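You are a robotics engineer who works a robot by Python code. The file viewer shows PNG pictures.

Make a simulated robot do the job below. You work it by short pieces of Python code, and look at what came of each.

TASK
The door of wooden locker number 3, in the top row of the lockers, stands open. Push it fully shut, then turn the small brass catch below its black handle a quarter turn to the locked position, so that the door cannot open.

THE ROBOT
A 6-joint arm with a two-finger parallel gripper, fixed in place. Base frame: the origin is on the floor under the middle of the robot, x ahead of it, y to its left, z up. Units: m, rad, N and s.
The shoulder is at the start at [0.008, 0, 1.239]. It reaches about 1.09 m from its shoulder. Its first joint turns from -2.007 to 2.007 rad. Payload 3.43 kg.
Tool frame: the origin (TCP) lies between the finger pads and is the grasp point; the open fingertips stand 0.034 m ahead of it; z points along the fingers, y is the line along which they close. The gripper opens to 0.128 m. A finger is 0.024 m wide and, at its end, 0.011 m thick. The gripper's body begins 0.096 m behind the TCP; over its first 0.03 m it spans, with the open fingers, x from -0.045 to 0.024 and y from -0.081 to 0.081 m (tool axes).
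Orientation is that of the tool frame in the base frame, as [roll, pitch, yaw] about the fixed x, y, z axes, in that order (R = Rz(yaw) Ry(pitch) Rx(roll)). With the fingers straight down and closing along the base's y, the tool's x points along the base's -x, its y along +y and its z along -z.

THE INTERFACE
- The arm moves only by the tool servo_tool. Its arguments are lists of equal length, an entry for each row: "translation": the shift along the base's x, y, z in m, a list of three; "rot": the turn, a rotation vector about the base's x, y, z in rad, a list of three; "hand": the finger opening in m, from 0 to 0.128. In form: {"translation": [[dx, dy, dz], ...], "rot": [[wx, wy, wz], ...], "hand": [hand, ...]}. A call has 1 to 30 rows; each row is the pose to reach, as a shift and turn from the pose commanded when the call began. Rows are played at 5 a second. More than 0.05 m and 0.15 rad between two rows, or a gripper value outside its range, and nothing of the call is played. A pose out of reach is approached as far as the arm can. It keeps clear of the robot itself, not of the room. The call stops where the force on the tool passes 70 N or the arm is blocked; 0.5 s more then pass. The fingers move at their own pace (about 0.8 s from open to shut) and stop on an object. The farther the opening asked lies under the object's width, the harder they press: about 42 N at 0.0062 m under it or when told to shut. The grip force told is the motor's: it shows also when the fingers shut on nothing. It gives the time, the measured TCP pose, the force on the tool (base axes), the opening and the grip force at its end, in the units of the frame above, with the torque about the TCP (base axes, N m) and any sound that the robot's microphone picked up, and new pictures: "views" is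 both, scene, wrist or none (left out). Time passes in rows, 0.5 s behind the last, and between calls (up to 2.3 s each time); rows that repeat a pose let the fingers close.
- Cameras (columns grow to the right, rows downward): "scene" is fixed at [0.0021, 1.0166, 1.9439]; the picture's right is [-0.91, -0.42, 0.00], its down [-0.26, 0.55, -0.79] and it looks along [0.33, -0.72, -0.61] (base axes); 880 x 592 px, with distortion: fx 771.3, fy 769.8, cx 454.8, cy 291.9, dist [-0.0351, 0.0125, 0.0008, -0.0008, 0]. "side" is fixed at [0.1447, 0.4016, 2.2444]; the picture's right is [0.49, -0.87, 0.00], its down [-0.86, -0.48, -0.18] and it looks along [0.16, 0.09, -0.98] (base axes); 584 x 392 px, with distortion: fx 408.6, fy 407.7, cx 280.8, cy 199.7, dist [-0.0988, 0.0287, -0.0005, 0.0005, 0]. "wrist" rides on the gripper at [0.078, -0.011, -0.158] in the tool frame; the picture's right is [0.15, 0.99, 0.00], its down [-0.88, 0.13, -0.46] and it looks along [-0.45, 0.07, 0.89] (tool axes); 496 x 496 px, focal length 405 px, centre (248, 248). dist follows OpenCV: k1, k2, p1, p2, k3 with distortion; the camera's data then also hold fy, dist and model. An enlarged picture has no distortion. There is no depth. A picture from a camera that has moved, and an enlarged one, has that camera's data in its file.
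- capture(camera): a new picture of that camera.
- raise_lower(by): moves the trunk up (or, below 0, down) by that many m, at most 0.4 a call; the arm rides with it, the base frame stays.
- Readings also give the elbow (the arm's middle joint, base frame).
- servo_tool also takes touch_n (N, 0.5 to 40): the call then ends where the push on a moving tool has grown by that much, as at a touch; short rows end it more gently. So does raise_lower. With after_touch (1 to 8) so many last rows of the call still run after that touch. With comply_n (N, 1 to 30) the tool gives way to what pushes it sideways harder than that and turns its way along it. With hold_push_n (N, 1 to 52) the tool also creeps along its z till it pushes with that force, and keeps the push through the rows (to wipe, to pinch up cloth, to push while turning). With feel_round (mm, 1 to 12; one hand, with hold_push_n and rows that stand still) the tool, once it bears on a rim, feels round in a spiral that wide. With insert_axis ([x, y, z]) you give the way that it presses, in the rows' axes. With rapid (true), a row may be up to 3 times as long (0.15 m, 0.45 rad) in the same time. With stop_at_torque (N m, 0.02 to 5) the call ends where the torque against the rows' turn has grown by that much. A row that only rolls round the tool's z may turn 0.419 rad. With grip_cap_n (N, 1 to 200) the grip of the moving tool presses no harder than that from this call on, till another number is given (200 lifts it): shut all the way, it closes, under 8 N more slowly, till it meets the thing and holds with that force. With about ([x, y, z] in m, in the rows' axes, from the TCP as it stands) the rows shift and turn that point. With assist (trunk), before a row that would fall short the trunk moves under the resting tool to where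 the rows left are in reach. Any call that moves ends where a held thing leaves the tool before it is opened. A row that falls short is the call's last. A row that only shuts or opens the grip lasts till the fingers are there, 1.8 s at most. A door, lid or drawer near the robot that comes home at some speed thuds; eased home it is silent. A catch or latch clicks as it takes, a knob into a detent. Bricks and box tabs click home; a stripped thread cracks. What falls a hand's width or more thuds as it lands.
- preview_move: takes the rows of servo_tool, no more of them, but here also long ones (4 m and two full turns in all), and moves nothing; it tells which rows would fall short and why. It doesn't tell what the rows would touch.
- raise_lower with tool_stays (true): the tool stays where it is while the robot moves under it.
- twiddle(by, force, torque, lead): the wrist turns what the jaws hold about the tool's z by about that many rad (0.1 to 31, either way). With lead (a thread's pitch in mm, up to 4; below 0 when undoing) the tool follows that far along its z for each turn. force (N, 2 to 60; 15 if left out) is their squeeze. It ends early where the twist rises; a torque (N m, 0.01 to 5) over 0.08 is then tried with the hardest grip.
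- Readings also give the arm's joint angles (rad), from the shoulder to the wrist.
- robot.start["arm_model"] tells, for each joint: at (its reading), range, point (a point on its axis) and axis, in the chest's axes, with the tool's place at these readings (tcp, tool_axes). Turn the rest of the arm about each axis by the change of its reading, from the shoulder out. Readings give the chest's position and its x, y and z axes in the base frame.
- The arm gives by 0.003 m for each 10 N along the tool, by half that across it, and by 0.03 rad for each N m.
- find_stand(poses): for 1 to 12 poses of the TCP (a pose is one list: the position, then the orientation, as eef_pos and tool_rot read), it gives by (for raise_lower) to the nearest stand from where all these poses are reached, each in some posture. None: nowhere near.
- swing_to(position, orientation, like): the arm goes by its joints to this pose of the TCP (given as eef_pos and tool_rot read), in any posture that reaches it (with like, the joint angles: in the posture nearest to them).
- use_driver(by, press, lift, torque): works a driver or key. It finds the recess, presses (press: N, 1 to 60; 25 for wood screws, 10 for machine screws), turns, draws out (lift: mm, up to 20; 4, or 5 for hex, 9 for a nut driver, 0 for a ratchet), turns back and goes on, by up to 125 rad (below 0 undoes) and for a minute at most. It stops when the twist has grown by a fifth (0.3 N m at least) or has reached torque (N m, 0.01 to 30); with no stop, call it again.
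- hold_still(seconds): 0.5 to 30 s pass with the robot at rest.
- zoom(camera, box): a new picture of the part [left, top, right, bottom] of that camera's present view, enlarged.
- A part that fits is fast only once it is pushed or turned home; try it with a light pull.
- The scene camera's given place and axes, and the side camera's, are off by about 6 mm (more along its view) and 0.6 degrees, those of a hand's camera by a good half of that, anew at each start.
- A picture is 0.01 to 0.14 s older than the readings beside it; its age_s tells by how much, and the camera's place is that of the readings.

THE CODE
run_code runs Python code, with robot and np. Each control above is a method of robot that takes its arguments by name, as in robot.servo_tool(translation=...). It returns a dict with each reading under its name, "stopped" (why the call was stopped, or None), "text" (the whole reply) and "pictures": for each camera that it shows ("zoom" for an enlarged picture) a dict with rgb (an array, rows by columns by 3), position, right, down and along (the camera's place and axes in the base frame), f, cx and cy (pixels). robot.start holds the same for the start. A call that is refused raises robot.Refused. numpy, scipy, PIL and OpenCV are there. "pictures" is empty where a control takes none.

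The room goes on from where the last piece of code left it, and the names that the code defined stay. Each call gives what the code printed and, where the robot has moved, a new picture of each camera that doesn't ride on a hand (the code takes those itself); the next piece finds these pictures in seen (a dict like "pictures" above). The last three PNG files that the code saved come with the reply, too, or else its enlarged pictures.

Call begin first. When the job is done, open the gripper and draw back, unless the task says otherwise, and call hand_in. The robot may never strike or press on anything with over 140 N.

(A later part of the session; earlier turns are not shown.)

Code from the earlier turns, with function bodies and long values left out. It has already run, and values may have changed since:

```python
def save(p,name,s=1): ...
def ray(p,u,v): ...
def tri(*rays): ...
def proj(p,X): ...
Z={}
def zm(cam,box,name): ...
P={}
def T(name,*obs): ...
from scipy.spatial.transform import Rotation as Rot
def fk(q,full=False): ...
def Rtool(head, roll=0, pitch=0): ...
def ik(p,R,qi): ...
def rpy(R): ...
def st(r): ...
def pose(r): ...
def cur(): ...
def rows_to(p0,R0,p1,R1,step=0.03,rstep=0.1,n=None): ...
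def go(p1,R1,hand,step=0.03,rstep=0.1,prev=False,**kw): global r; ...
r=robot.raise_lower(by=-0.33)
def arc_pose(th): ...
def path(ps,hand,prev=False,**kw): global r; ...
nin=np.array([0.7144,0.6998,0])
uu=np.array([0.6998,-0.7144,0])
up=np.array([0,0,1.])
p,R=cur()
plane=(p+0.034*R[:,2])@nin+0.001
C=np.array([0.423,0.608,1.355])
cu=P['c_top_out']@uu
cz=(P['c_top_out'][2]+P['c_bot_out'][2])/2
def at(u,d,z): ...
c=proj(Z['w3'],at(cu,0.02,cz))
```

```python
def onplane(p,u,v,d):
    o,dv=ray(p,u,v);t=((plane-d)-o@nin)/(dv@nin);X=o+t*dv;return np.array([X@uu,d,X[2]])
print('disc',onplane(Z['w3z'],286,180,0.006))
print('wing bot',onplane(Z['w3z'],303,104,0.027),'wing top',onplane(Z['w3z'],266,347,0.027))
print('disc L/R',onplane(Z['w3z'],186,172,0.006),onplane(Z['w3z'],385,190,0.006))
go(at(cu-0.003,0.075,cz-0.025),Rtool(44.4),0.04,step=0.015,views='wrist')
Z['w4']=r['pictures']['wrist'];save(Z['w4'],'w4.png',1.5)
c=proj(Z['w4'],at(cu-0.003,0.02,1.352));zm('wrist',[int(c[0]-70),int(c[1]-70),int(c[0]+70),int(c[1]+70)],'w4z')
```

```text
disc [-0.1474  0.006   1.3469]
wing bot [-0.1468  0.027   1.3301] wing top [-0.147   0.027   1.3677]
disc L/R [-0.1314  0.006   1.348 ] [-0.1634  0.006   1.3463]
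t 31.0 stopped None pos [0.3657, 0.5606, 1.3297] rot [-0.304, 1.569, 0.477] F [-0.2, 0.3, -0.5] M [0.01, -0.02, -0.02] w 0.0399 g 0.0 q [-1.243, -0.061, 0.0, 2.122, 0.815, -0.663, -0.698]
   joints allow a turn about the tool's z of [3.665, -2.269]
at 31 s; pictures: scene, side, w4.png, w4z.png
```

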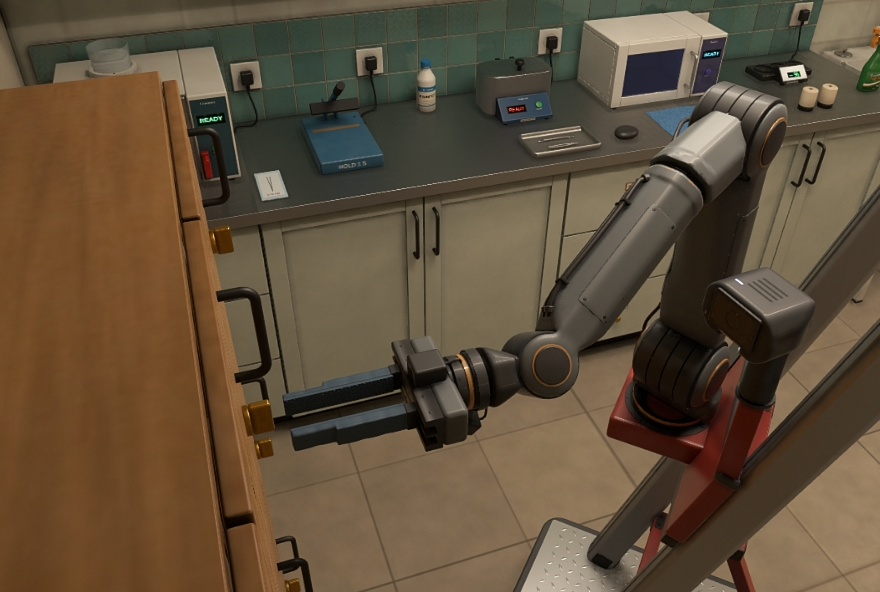

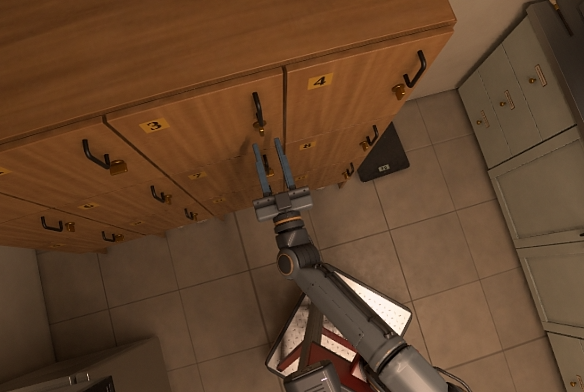

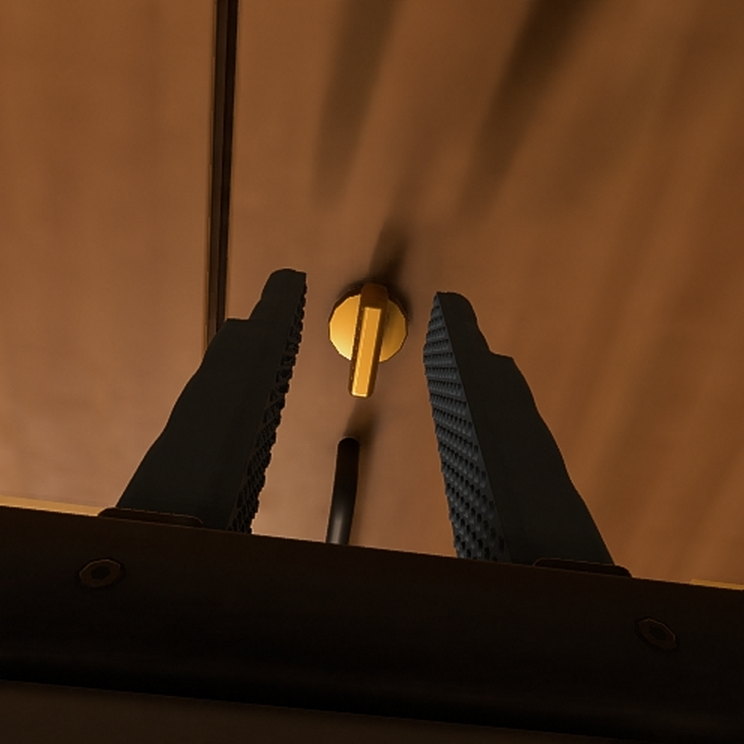

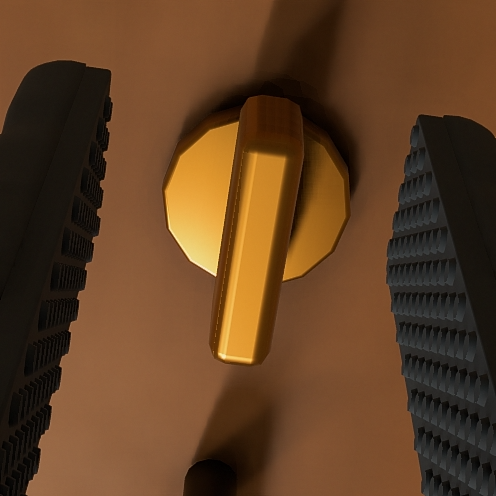

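```python
def udz(X): return np.array([X@uu,plane-X@nin,X[2]])
T('disc',('w3z',286,180),('w4z',257,196));print(udz(P['disc']))
T('wb',('w3z',302,107),('w4z',267,155));print(udz(P['wb']))
T('wt',('w3z',266,344),('w4z',235,359));print(udz(P['wt']))
print('disc',onplane(Z['w4z'],257,196,0.006),'wb',onplane(Z['w4z'],267,153,0.028),'wt',onplane(Z['w4z'],235,362,0.028))
p,R=cur();print('tcp',udz(p))
for (u_,v_) in ((110,70),(419,115)):
    o,dv=ray(Z['w4z'],u_,v_);ot=R.T@(o-p);dt=R.T@dv
    print('tip corner in tool frame at z=.034',ot+dt*(0.034-ot[2])/dt[2])
```

```text
disc [0.4055 0.6018 1.3442] [0.0006 0.0006]
[-0.1462  0.0163  1.3442]
wb [0.389  0.5844 1.3277] [0.0006 0.0006]
[-0.1453  0.0403  1.3277]
wt [0.3913 0.5872 1.3636] [0.0007 0.0007]
[-0.1457  0.0367  1.3636]
disc [-0.1461  0.006   1.3485] wb [-0.1453  0.028   1.3321] wt [-0.1456  0.028   1.369 ]
tcp [-0.1446  0.0736  1.3297]
tip corner in tool frame at z=.034 [ 0.0111 -0.0237  0.034 ]
tip corner in tool frame at z=.034 [0.011  0.0204 0.034 ]
at 31 s; pictures: none, as the robot has not moved
```

```python
cu=-0.1470;cz=1.349
go(at(cu,0.072,cz),Rtool(44.4),0.034,step=0.01)
print(udz(cur()[0]))
go(at(cu,0.0445,cz),Rtool(44.4),0.034,step=0.004,touch_n=5,views='wrist')
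print(udz(cur()[0]))
save(r['pictures']['wrist'],'w.png',1.5)
zm('scene',[215,360,345,460],'f1');zm('side',[225,90,305,170],'f2')
```

```text
t 31.9 stopped None pos [0.3646, 0.5636, 1.3502] rot [-0.207, 1.569, 0.559] F [-0.2, 0.4, -0.4] M [-0.01, -0.03, 0.02] w 0.034 g 0.1 q [-1.25, -0.068, 0.0, 2.08, 0.881, -0.642, -0.773]
   joints allow a turn about the tool's z of [3.665, -2.094]
[-0.1475  0.0723  1.3502]
t 33.7 stopped None pos [0.3854, 0.583, 1.3477] rot [-0.501, 1.569, 0.273] F [-0.8, 0.5, 0.1] M [0.01, -0.01, -0.01] w 0.034 g 0.0 q [-1.215, -0.012, 0.0, 2.025, 0.827, -0.611, -0.728]
   joints allow a turn about the tool's z of [3.665, -2.269]
[-0.1468  0.0438  1.3477]
at 34 s; pictures: scene, side, w.png, f1.png, f2.png
```

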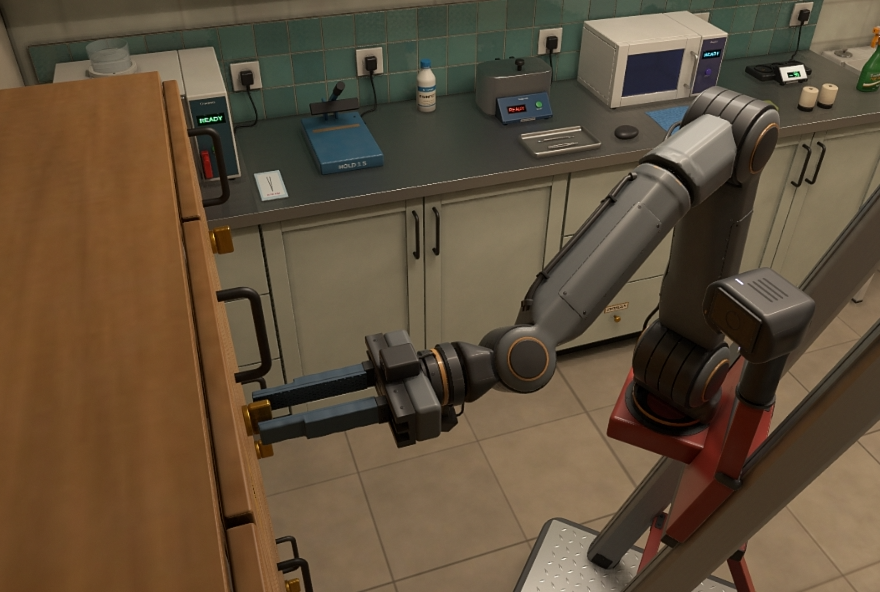

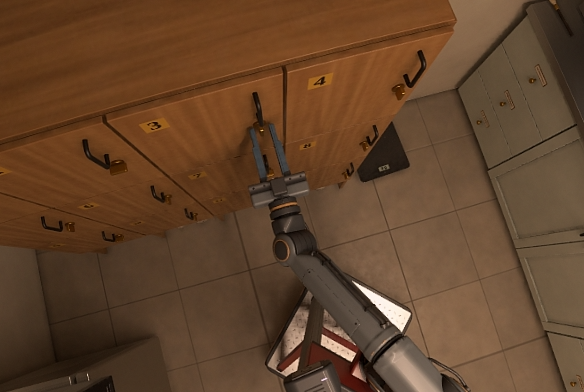

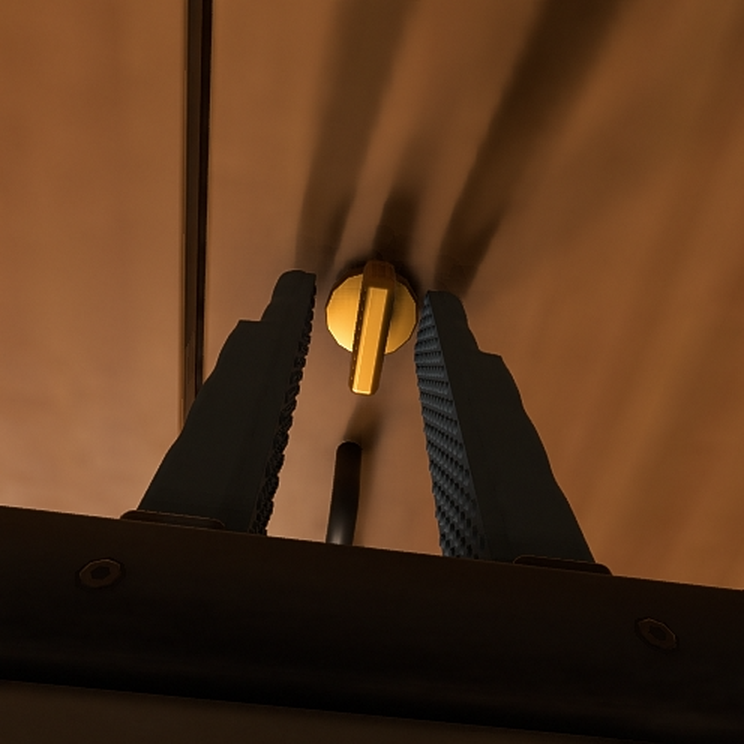

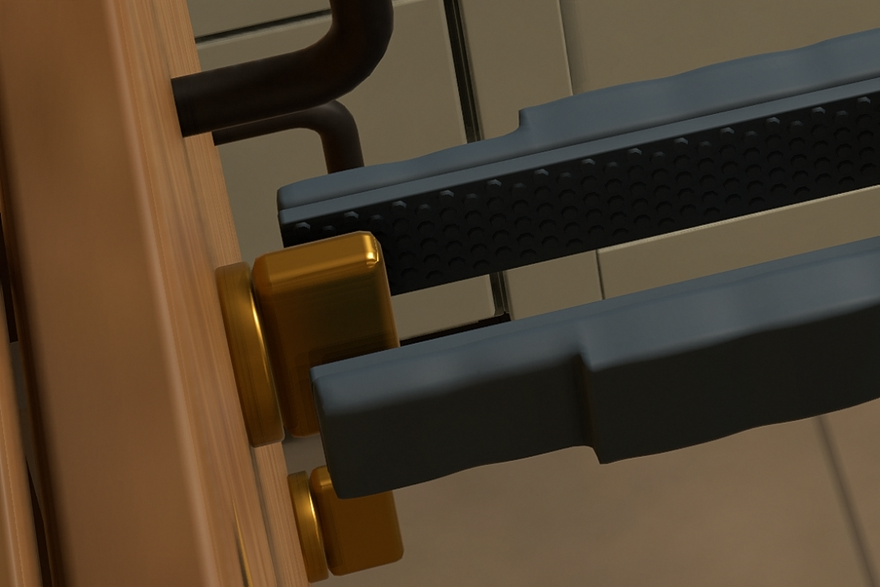

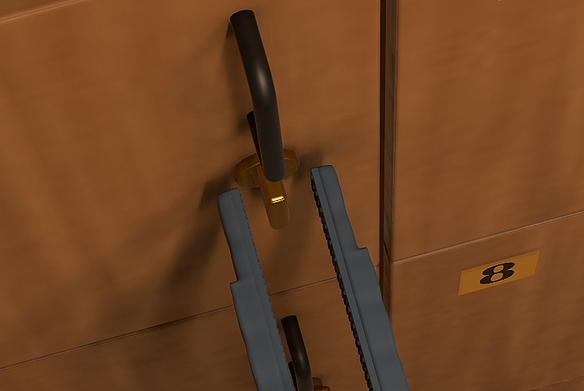

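```python
d=(0.002*nin+0.0007*up-0.0004*uu).tolist()
r=robot.servo_tool(translation=[d,d],rot=[[0,0,0]]*2,hand=[0.034]*2);st(r)
r=robot.servo_tool(translation=[[0,0,0]]*8,rot=[[0,0,0]]*8,hand=[0.0]*8,grip_cap_n=20,views='wrist');st(r)
print(udz(cur()[0]))
def ft(r):
    F=np.array(r.get('mean force',r['ft_force']));M=np.array(r['moment']);print('F(u,n,z)',F@uu,F@nin,F[2],'M(u,n,z)',M@uu,M@nin,M[2])
ft(r)
save(r['pictures']['wrist'],'w.png',1.5)
zm('scene',[215,360,345,460],'f1')
```

```text
t 34.3 stopped None pos [0.3874, 0.5837, 1.3491] rot [-0.52, 1.57, 0.259] F [-0.8, -0.1, 0.5] M [0.0, -0.02, -0.02] w 0.034 g 0.0 q [-1.215, -0.007, 0.0, 2.018, 0.831, -0.611, -0.731]
   joints allow a turn about the tool's z of [3.665, -2.269]
t 37.7 stopped None pos [0.3856, 0.5845, 1.3492] rot [-0.602, 1.569, 0.18] F [-2.1, 1.5, -0.3] M [0.0, -0.07, 0.13] w 0.0098 g 22.6 q [-1.213, -0.009, 0.0, 2.018, 0.822, -0.606, -0.726]
   mean force [-0.92, 1.21, 0.19]
   joints allow a turn about the tool's z of [3.665, -2.269]
[-0.1477  0.0426  1.3492]
F(u,n,z) -1.50824 0.1895099999999999 0.19 M(u,n,z) 0.050008000000000004 -0.048986 0.13
at 38 s; pictures: scene, side, w.png, f1.png
```

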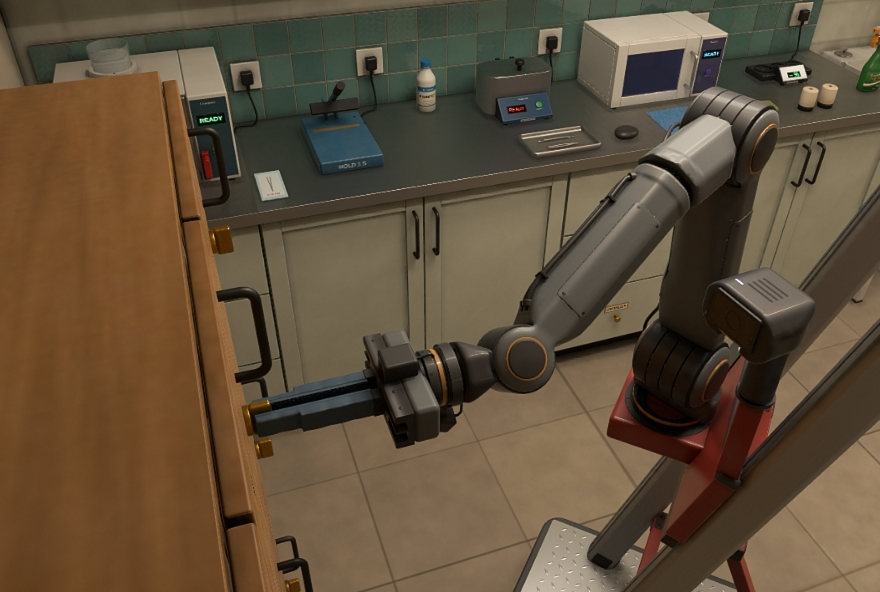

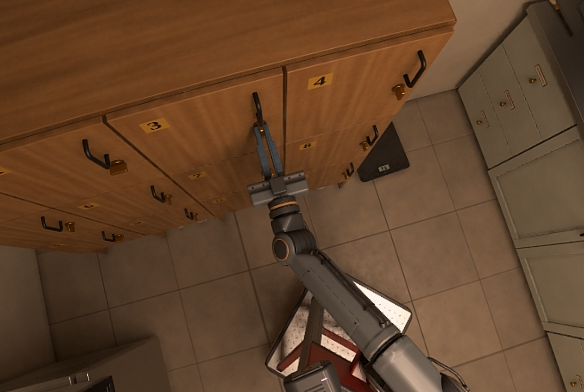

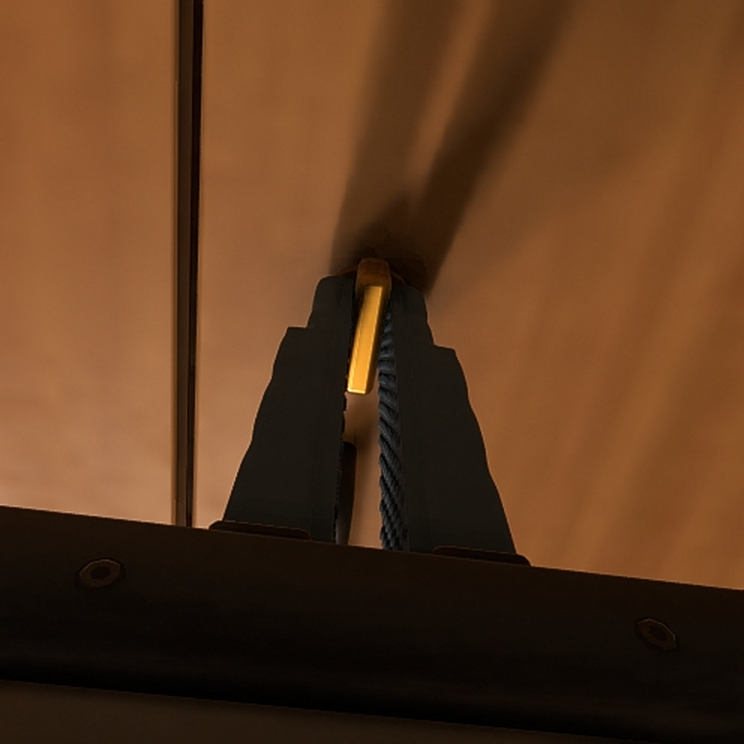

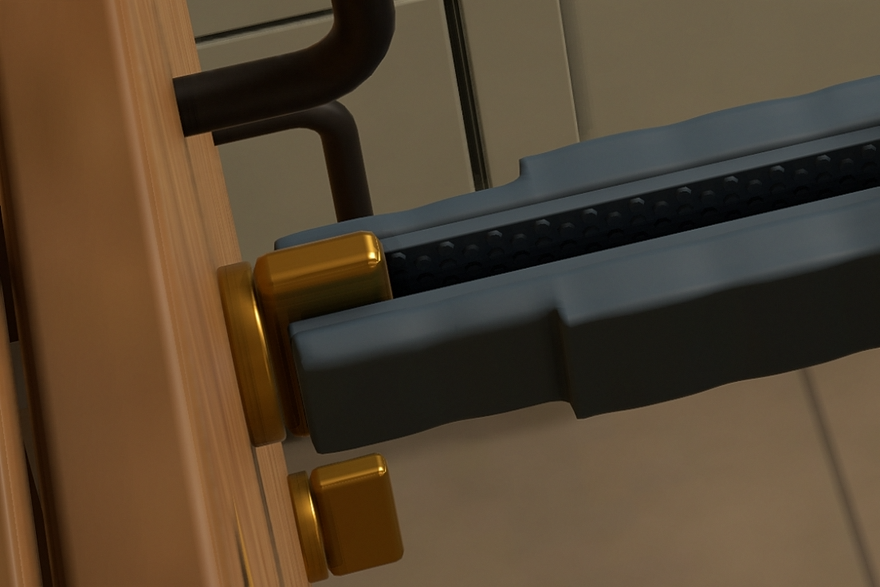

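```python
Rg=cur()[1].copy()
def roll(r):
    R=pose(r)[1];return np.degrees(Rot.from_matrix(Rtool(44.4).T@R).as_rotvec()[2])
n=10
r=robot.servo_tool(translation=[(0.001*nin).tolist()]*n,rot=[(nin*0.025*(i+1)).tolist() for i in range(n)],hand=[0.0]*n,stop_at_torque=0.25,views='wrist');st(r);ft(r);print(roll(r),udz(cur()[0]))
save(r['pictures']['wrist'],'w.png',1.5)
zm('scene',[215,360,345,460],'f1')
```

```text
t 38.5 stopped stopped in row 2: the torque grew by the amount asked; the commanded pose is now the measured one pos [0.3857, 0.5846, 1.3492] rot [0.873, 1.57, 1.656] F [0.4, -0.4, 0.7] M [-0.16, -0.12, 0.11] w 0.0097 g 22.7 q [-1.213, -0.009, 0.0, 2.018, 0.82, -0.602, -0.724]
   joints allow a turn about the tool's z of [3.665, -2.269]
   stopped in row 2 the torque grew by the amount asked; the commanded pose is now the measured one
F(u,n,z) 0.5656800000000001 0.0058400000000000075 0.7 M(u,n,z) -0.026239999999999996 -0.19827999999999998 0.11
0.03507966047269937 [-0.1477  0.0425  1.3492]
at 38 s; pictures: scene, side, w.png, f1.png
```

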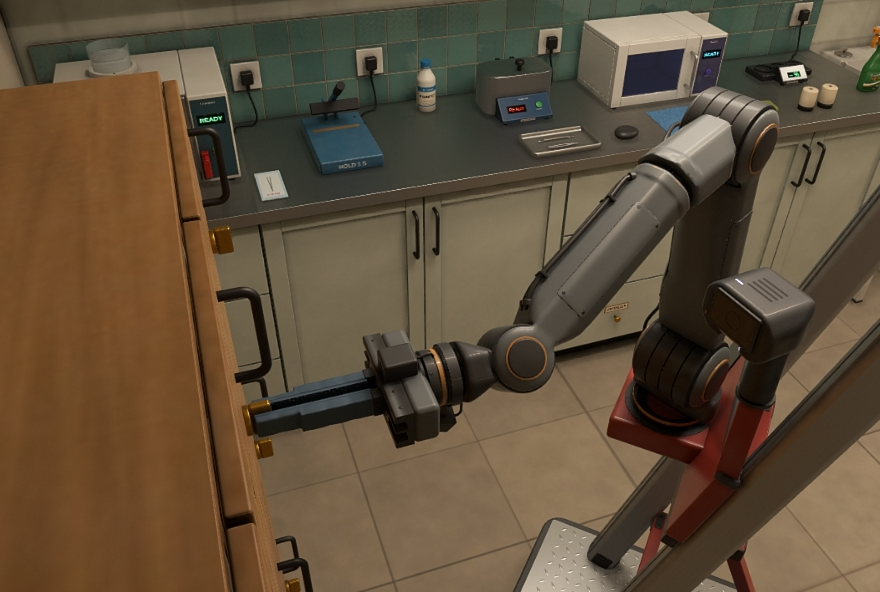

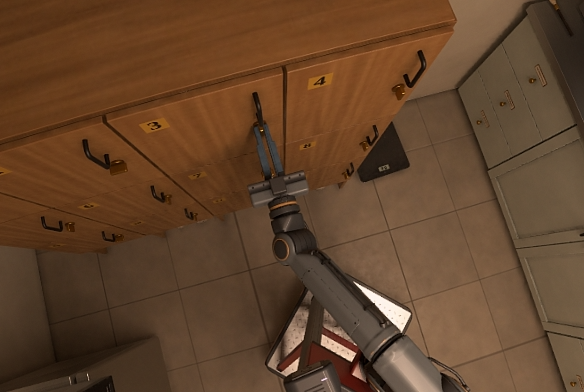

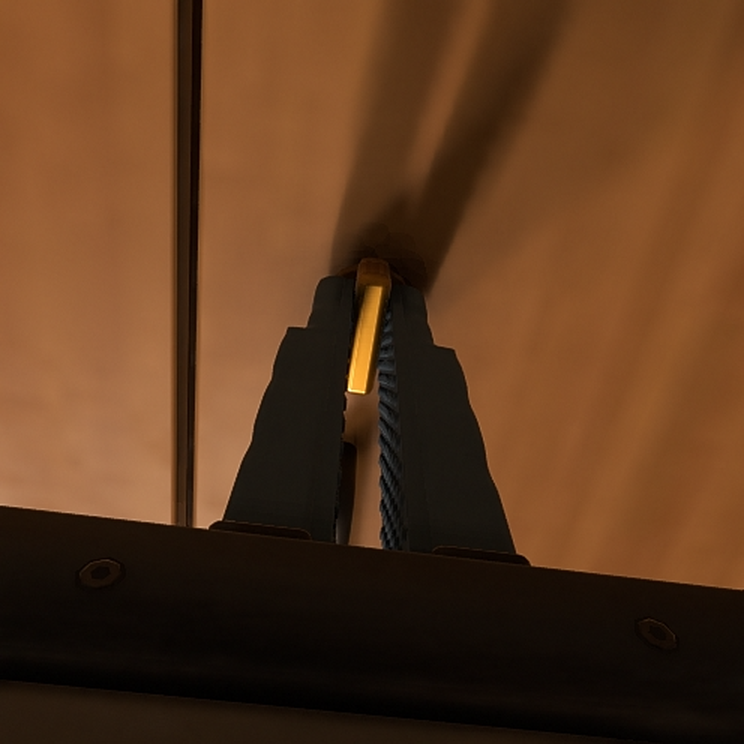

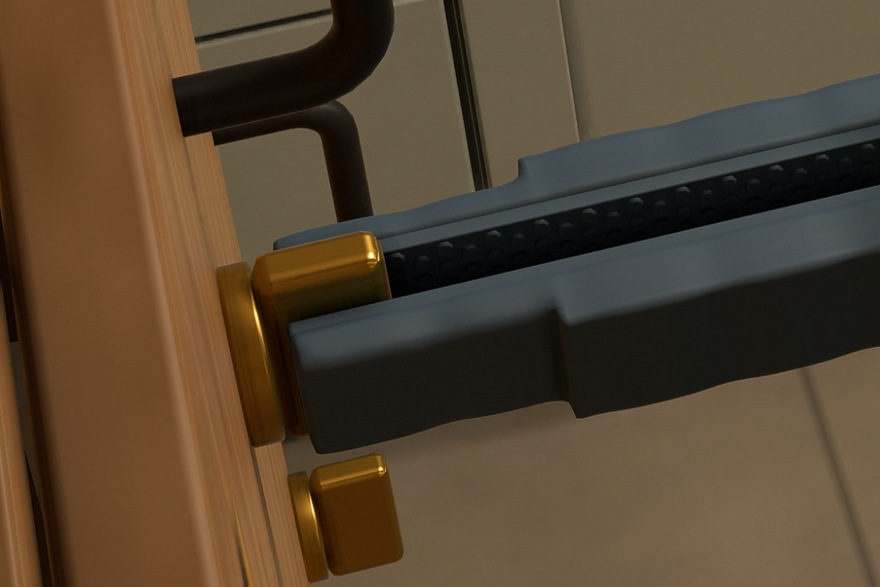

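```python
n=10
r=robot.servo_tool(translation=[(0.001*nin).tolist()]*n,rot=[(-nin*0.025*(i+1)).tolist() for i in range(n)],hand=[0.0]*n,stop_at_torque=0.45,views='wrist');st(r);ft(r);print(roll(r),udz(cur()[0]))
save(r['pictures']['wrist'],'w.png',1.5)
zm('scene',[215,360,345,460],'f1')
```

```text
t 40.6 stopped None pos [0.386, 0.5845, 1.3492] rot [-1.569, 1.332, -0.783] F [-1.6, -2.2, 0.1] M [0.01, 0.04, 0.02] w 0.0098 g 22.9 q [-1.211, -0.009, 0.0, 2.018, 0.819, -0.6, -0.962]
   joints allow a turn about the tool's z of [4.014, -1.92]
F(u,n,z) 0.4520000000000002 -2.6826000000000003 0.1 M(u,n,z) -0.021578000000000003 0.035136 0.02
-13.681723447050972 [-0.1474  0.0424  1.3492]
at 41 s; pictures: scene, side, w.png, f1.png
```

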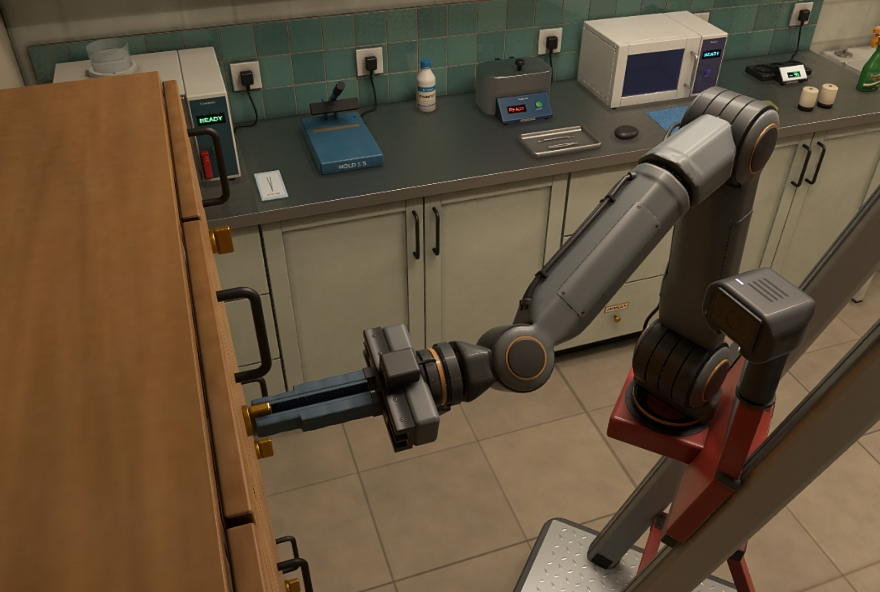

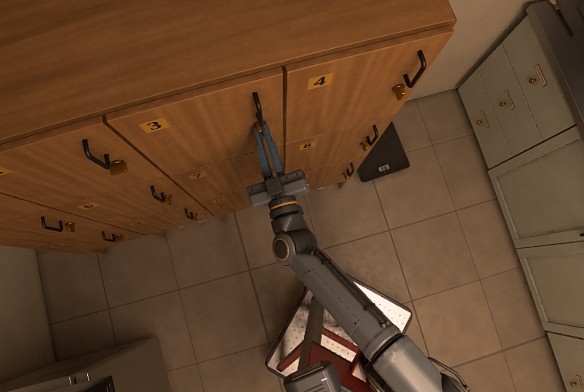

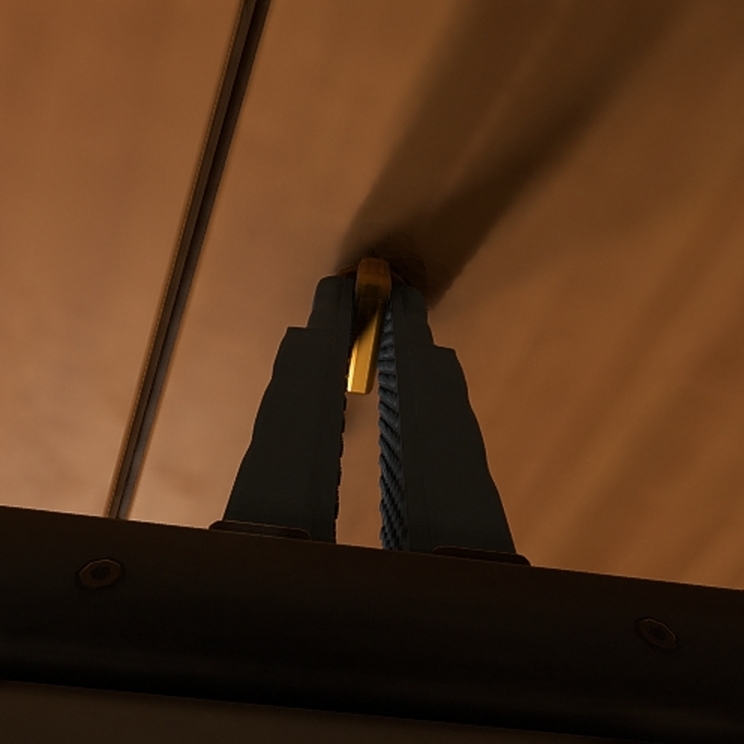

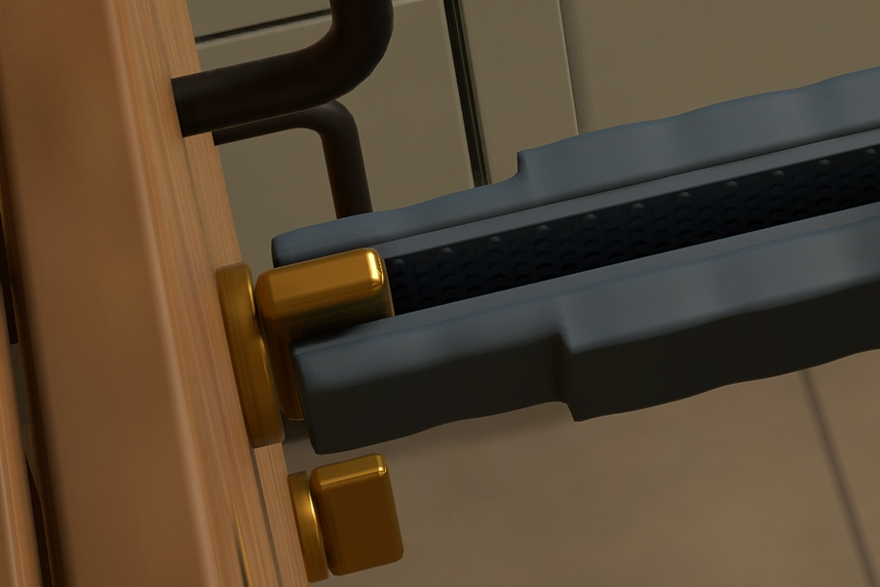

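```python
n=24;a=np.radians(80+roll(r))
r=robot.servo_tool(translation=[[0,0,0]]*n,rot=[(-nin*a*(i+1)/n).tolist() for i in range(n)],hand=[0.0]*n,stop_at_torque=0.3);st(r);ft(r);print(roll(r),udz(cur()[0]))
if r['stopped'] is None:
    n=16;a=np.radians(93+roll(r))
    r=robot.servo_tool(translation=[[0,0,0]]*n,rot=[(-nin*a*(i+1)/n).tolist() for i in range(n)],hand=[0.0]*n,stop_at_torque=0.25);st(r);ft(r);print(roll(r),udz(cur()[0]))
save(robot.capture(camera='wrist')['pictures']['wrist'],'w.png',1.5)
zm('scene',[215,360,345,460],'f1')
```

```text
t 45.9 stopped None pos [0.3872, 0.5848, 1.3504] rot [-1.573, 0.175, -0.788] F [-1.7, -3.9, 1.5] M [0.12, -0.07, 0.02] w 0.0098 g 23.2 q [-1.213, -0.009, 0.0, 2.014, 0.829, -0.602, -2.129]
   joints allow a turn about the tool's z of [5.061, -0.873]
F(u,n,z) 1.5965 -3.9436999999999998 1.5 M(u,n,z) 0.133984 0.036742 0.02
-79.97320857447546 [-0.1468  0.0413  1.3504]
t 49.2 stopped stopped in row 15: the torque grew by the amount asked; the commanded pose is now the measured one pos [0.3871, 0.5849, 1.3505] rot [-1.57, 0.0, -0.793] F [0.7, -0.9, 2.0] M [0.12, -0.06, 0.07] w 0.0098 g 23.3 q [-1.215, -0.007, 0.0, 2.014, 0.84, -0.609, -2.311]
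   joints allow a turn about the tool's z of [5.236, -0.698]
   stopped in row 15 the torque grew by the amount asked; the commanded pose is now the measured one
F(u,n,z) 1.13282 -0.12974000000000002 2.0 M(u,n,z) 0.12684 0.04374 0.07
-89.99986198670481 [-0.147   0.0413  1.3505]
at 49 s; pictures: scene, side, w.png, f1.png
```

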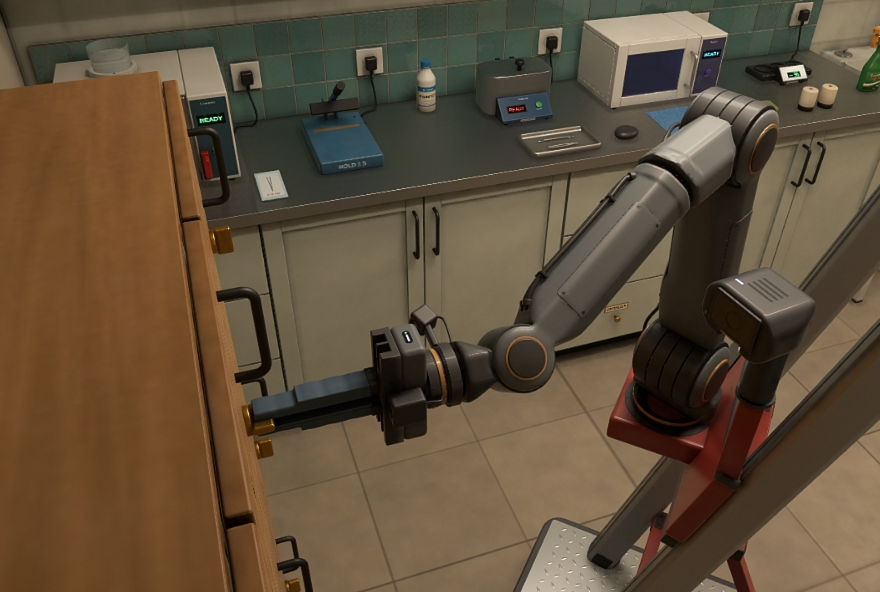

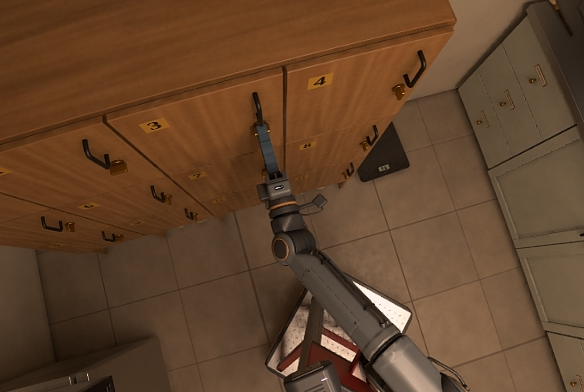

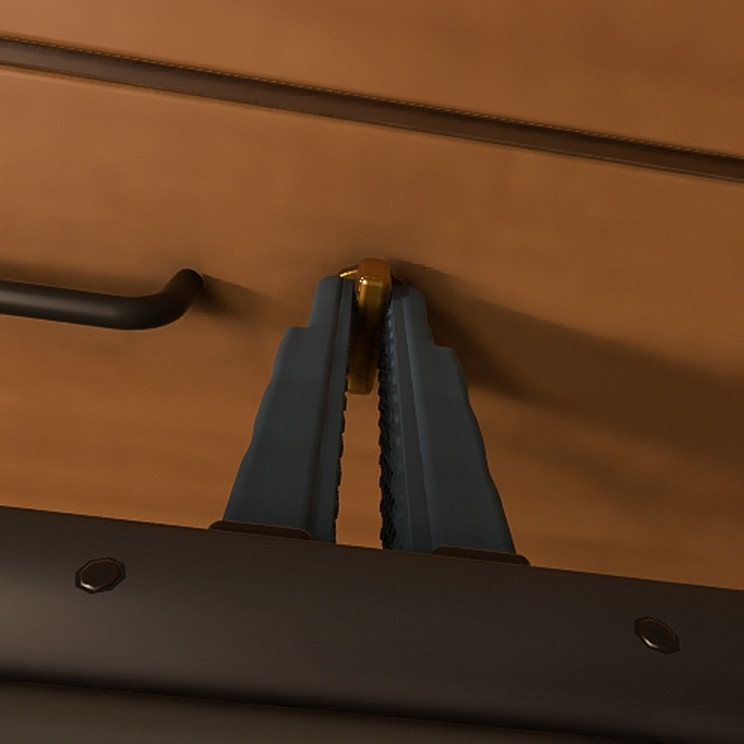

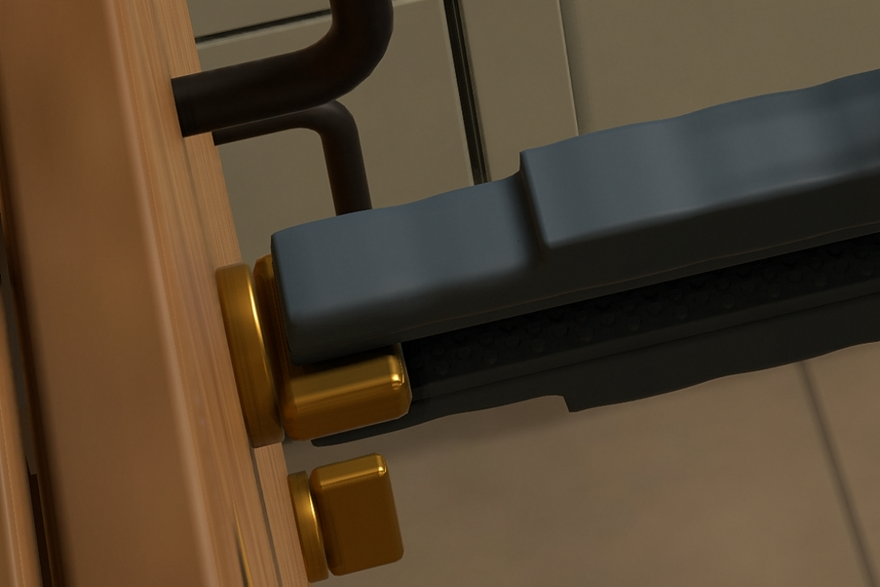

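```python
r=robot.servo_tool(translation=[[0,0,0]]*4,rot=[[0,0,0]]*4,hand=[0.028]*4);st(r);ft(r)
p,R=cur()
go(p-0.04*nin,R,0.028,step=0.005,touch_n=6)
p,R=cur()
go(p-0.045*nin+0.02*up,R,0.028,step=0.015)
r=robot.servo_tool(translation=[[0,0,0]]*3,rot=[[0,0,0]]*3,hand=[0.10]*3,views='wrist');st(r);print(r['text'])
Z['w5']=r['pictures']['wrist'];save(Z['w5'],'w5.png',1.5)
zm('scene',[170,200,330,560],'g1');zm('side',[70,50,330,200],'g2')
```

```text
t 50.5 stopped None pos [0.3871, 0.5851, 1.3504] rot [-1.57, 0.0, -0.793] F [0.1, -0.2, 0.1] M [0.01, 0.03, -0.03] w 0.0277 g 0.1 q [-1.215, -0.007, 0.0, 2.014, 0.84, -0.609, -2.311]
   mean force [0.01, -0.33, 0.33]
   joints allow a turn about the tool's z of [5.236, -0.698]
F(u,n,z) 0.24275000000000002 -0.22379000000000002 0.33 M(u,n,z) -0.014434 0.028138 -0.03
t 52.7 stopped None pos [0.3582, 0.5572, 1.35] rot [-1.57, 0.0, -0.793] F [-0.3, 0.3, 0.3] M [0.02, 0.0, 0.0] w 0.0277 g 0.1 q [-1.258, -0.091, 0.0, 2.101, 0.888, -0.641, -2.349]
   joints allow a turn about the tool's z of [5.236, -0.524]
t 53.9 stopped None pos [0.3249, 0.5259, 1.3694] rot [-1.57, 0.0, -0.793] F [0.2, 0.0, 0.0] M [-0.04, 0.0, -0.02] w 0.0277 g 0.1 q [-1.316, -0.199, 0.0, 2.157, 1.009, -0.653, -2.471]
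   joints allow a turn about the tool's z of [5.411, -0.524]
t 55.4 stopped None pos [0.3248, 0.5259, 1.3693] rot [-1.57, 0.0, -0.793] F [-0.6, 0.5, 0.7] M [0.0, -0.01, 0.0] w 0.1001 g 0.0 q [-1.316, -0.199, 0.0, 2.157, 1.009, -0.653, -2.471]
   mean force [-0.09, 0.0, -0.11]
   joints allow a turn about the tool's z of [5.411, -0.524]
time: 55.4
eef_pos: [0.3248, 0.5259, 1.3693]
tool_rot: [-1.57, 0.0, -0.793]
ft_force: [-0.6, 0.5, 0.7]
mean force: [-0.09, 0.0, -0.11]
moment: [0.0, -0.01, 0.0]
width: 0.1001
grasp_force: 0.0
joint angles: [-1.316, -0.199, 0.0, 2.157, 1.009, -0.653, -2.471]
elbow: [0.0437, -0.0383, 1.4909]
joints allow a turn about the tool's z of: [5.411, -0.524]
trunk travel left (down, up): [-0.585, 0.205]
chest position: [0.0544, -0.0005, 1.0694]
chest axes: [[1.0, 0.0, 0.0], [0.0, 1.0, -0.0001], [0.0, 0.0001, 1.0]]
at 55 s; pictures: scene, side, w5.png, g1.png, g2.png
```

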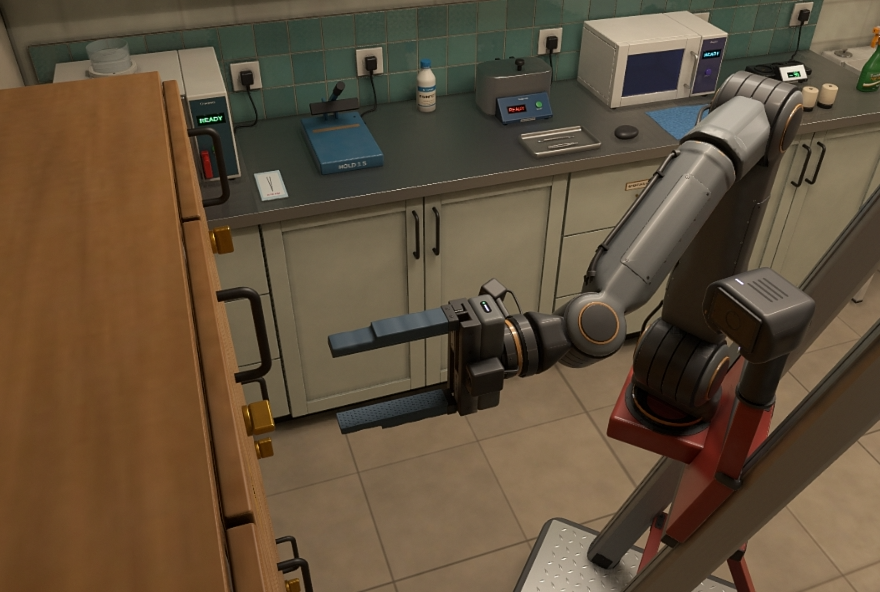

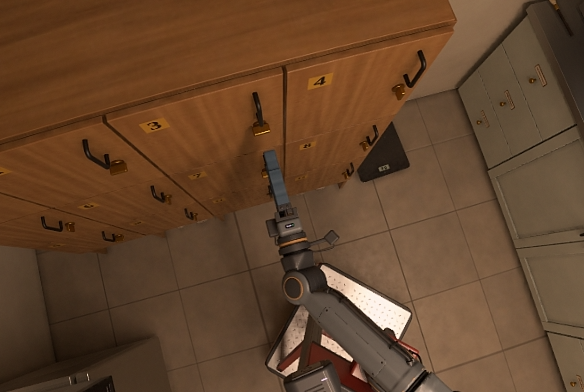

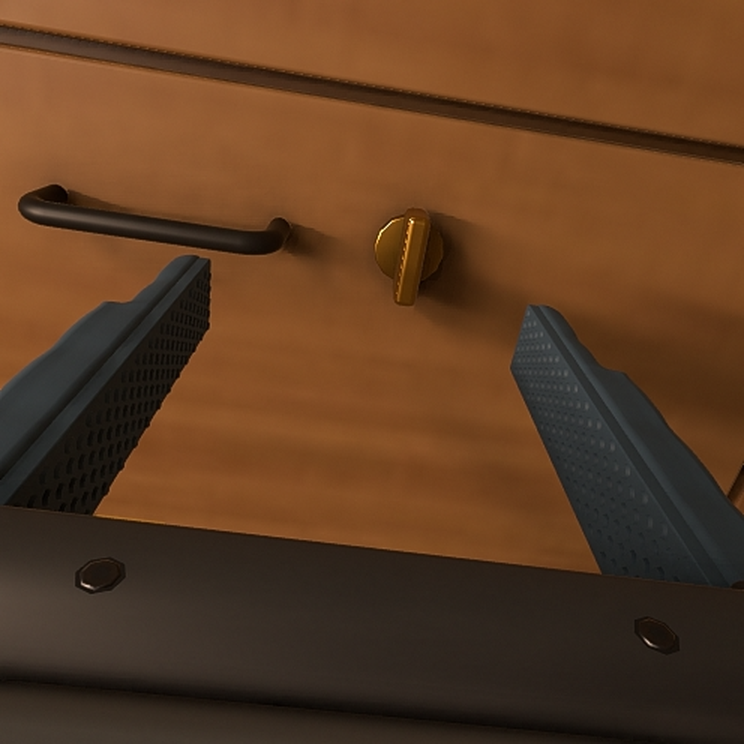

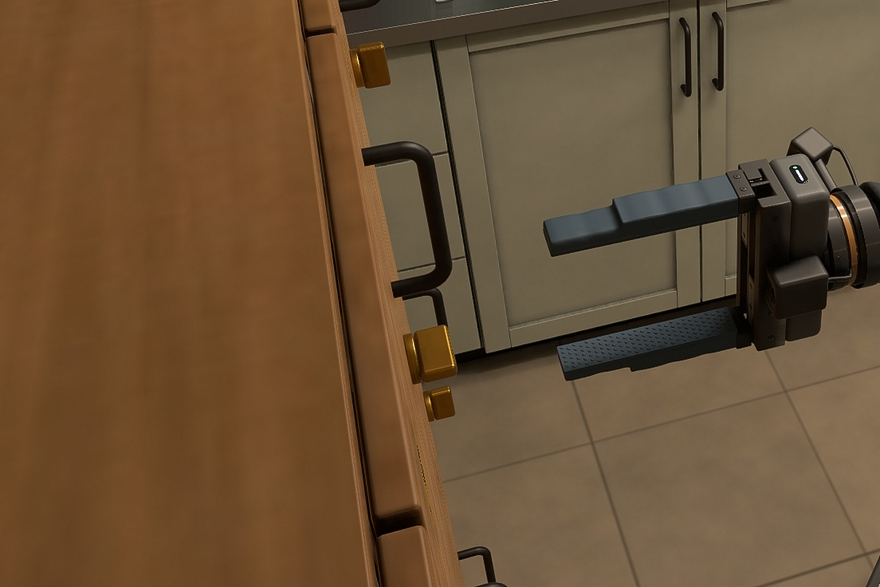

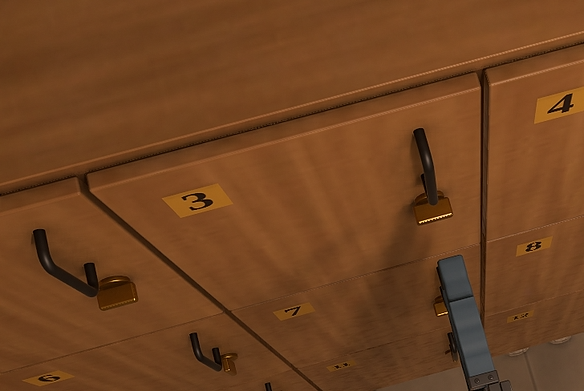

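```python
print('wing ends',onplane(Z['w5'],419/1.5,220/1.5,0.028),onplane(Z['w5'],405/1.5,304/1.5,0.028))
tgt=at(0.0,0.18,1.40);Rt=Rtool(40,-45)
p0,R0=cur();tr,ro=rows_to(p0,R0,tgt,Rt,0.02,0.08)
pv=robot.preview_move(translation=tr,rot=ro,hand=[0.1]*len(tr))['text'];print(pv,ik(tgt,Rt,r['joint angles']))
if 'every row is in reach' in pv:
    go(tgt,Rt,0.1,step=0.02,rstep=0.08);print(r['text'])
    r=robot.hold_still(seconds=2);st(r)
zm('scene',[170,200,330,560],'g1');zm('side',[70,50,330,200],'g2')
```

```text
wing ends [-0.1272  0.028   1.3526] [-0.1652  0.028   1.352 ]
would fall short: row 5, 6, 7, 8, 9, 10 (row 5: joint 2 at its end (1 is at the shoulder); short by 0.018 m and 0.087 rad; the last pose is in reach with the trunk moved by 0.15 m; with assist the robot looks for a place from which the rows are in reach) (array([-1.0408, -0.3142,  0.    ,  2.2311,  0.8325, -0.5467, -1.5549]), np.float64(0.054145049606336315))
at 55 s; pictures: scene, side, g1.png, g2.png
```

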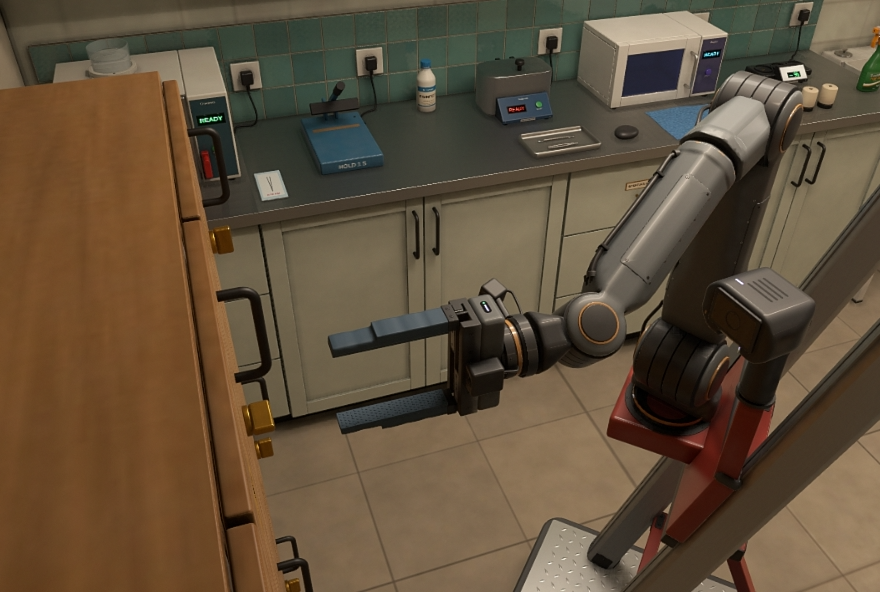

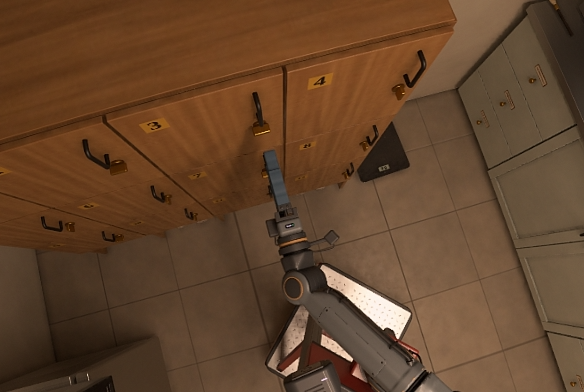

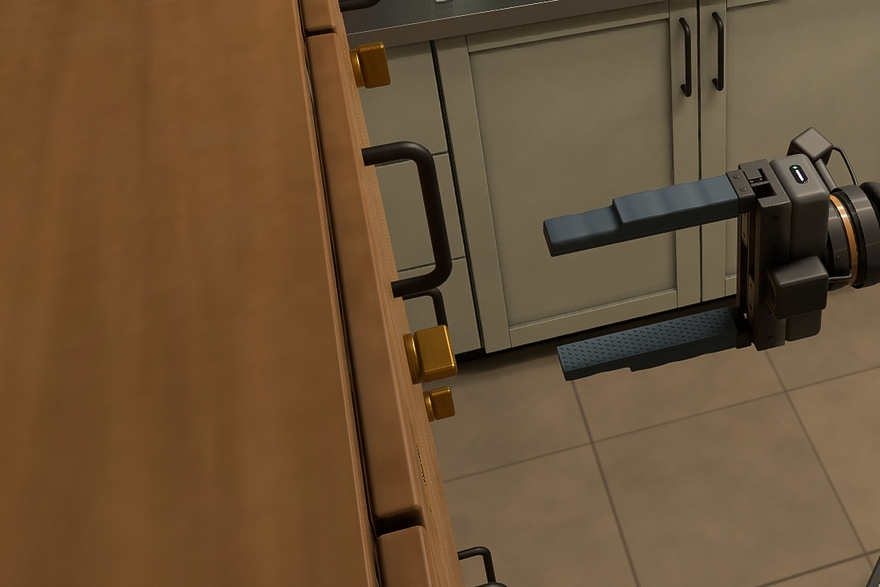

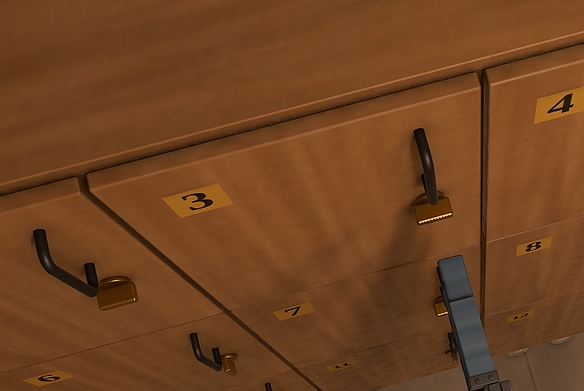

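```python
tgt=np.array([0.435,0.315,1.39]);Rt=Rtool(-3,-20)
p0,R0=cur();q_now=np.array(r['joint angles']);q_t,e=ik(tgt,Rt,q_now);print(q_t,e)
ps=[fk(q_now+(q_t-q_now)*s) for s in np.linspace(0,1,21)[1:]]
print([round(float(udz(p+0.034*R[:,2])[1]),3) for p,R in ps])
tr=[(p-p0).tolist() for p,R in ps];ro=[Rot.from_matrix(R@R0.T).as_rotvec().tolist() for p,R in ps]
pv=robot.preview_move(translation=tr,rot=ro,hand=[0.1]*len(tr))['text'];print(pv)
if 'every row is in reach' in pv and e<1e-3:
    path(ps,0.1);print(r['text'])
    r=robot.hold_still(seconds=2);st(r)
zm('scene',[170,200,330,560],'g1');zm('side',[70,50,330,200],'g2')
```

```text
[-1.1943 -0.2336  0.      2.1352  1.4621 -1.2648 -1.5726] 9.064589233126871e-13
[0.093, 0.093, 0.093, 0.094, 0.096, 0.097, 0.1, 0.103, 0.106, 0.11, 0.114, 0.119, 0.124, 0.13, 0.136, 0.143, 0.15, 0.157, 0.165, 0.173]
every row is in reach
t 59.9 stopped None pos [0.4365, 0.3158, 1.3904] rot [-1.585, 1.22, -1.637] F [-0.2, 0.4, 0.1] M [0.0, 0.01, -0.04] w 0.1001 g 0.2 q [-1.192, -0.236, 0.0, 2.133, 1.468, -1.262, -1.58]
   joints allow a turn about the tool's z of [4.538, -1.396]
time: 59.9
eef_pos: [0.4365, 0.3158, 1.3904]
tool_rot: [-1.585, 1.22, -1.637]
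ft_force: [-0.2, 0.4, 0.1]
moment: [0.0, 0.01, -0.04]
width: 0.1001
grasp_force: 0.2
joint angles: [-1.192, -0.236, 0.0, 2.133, 1.468, -1.262, -1.58]
elbow: [0.0337, -0.0532, 1.4886]
joints allow a turn about the tool's z of: [4.538, -1.396]
trunk travel left (down, up): [-0.585, 0.205]
chest position: [0.0545, -0.0005, 1.0694]
chest axes: [[1.0, 0.0, 0.0], [0.0, 1.0, -0.0001], [0.0, 0.0001, 1.0]]
t 61.9 stopped None pos [0.4364, 0.316, 1.3904] rot [-1.584, 1.217, -1.631] F [0.3, -0.2, 1.3] M [-0.01, -0.01, 0.01] w 0.1001 g 0.0 q [-1.192, -0.237, 0.0, 2.135, 1.466, -1.26, -1.581]
   mean force [-0.07, 0.13, -0.05]
at 62 s; pictures: scene, side, g1.png, g2.png
```

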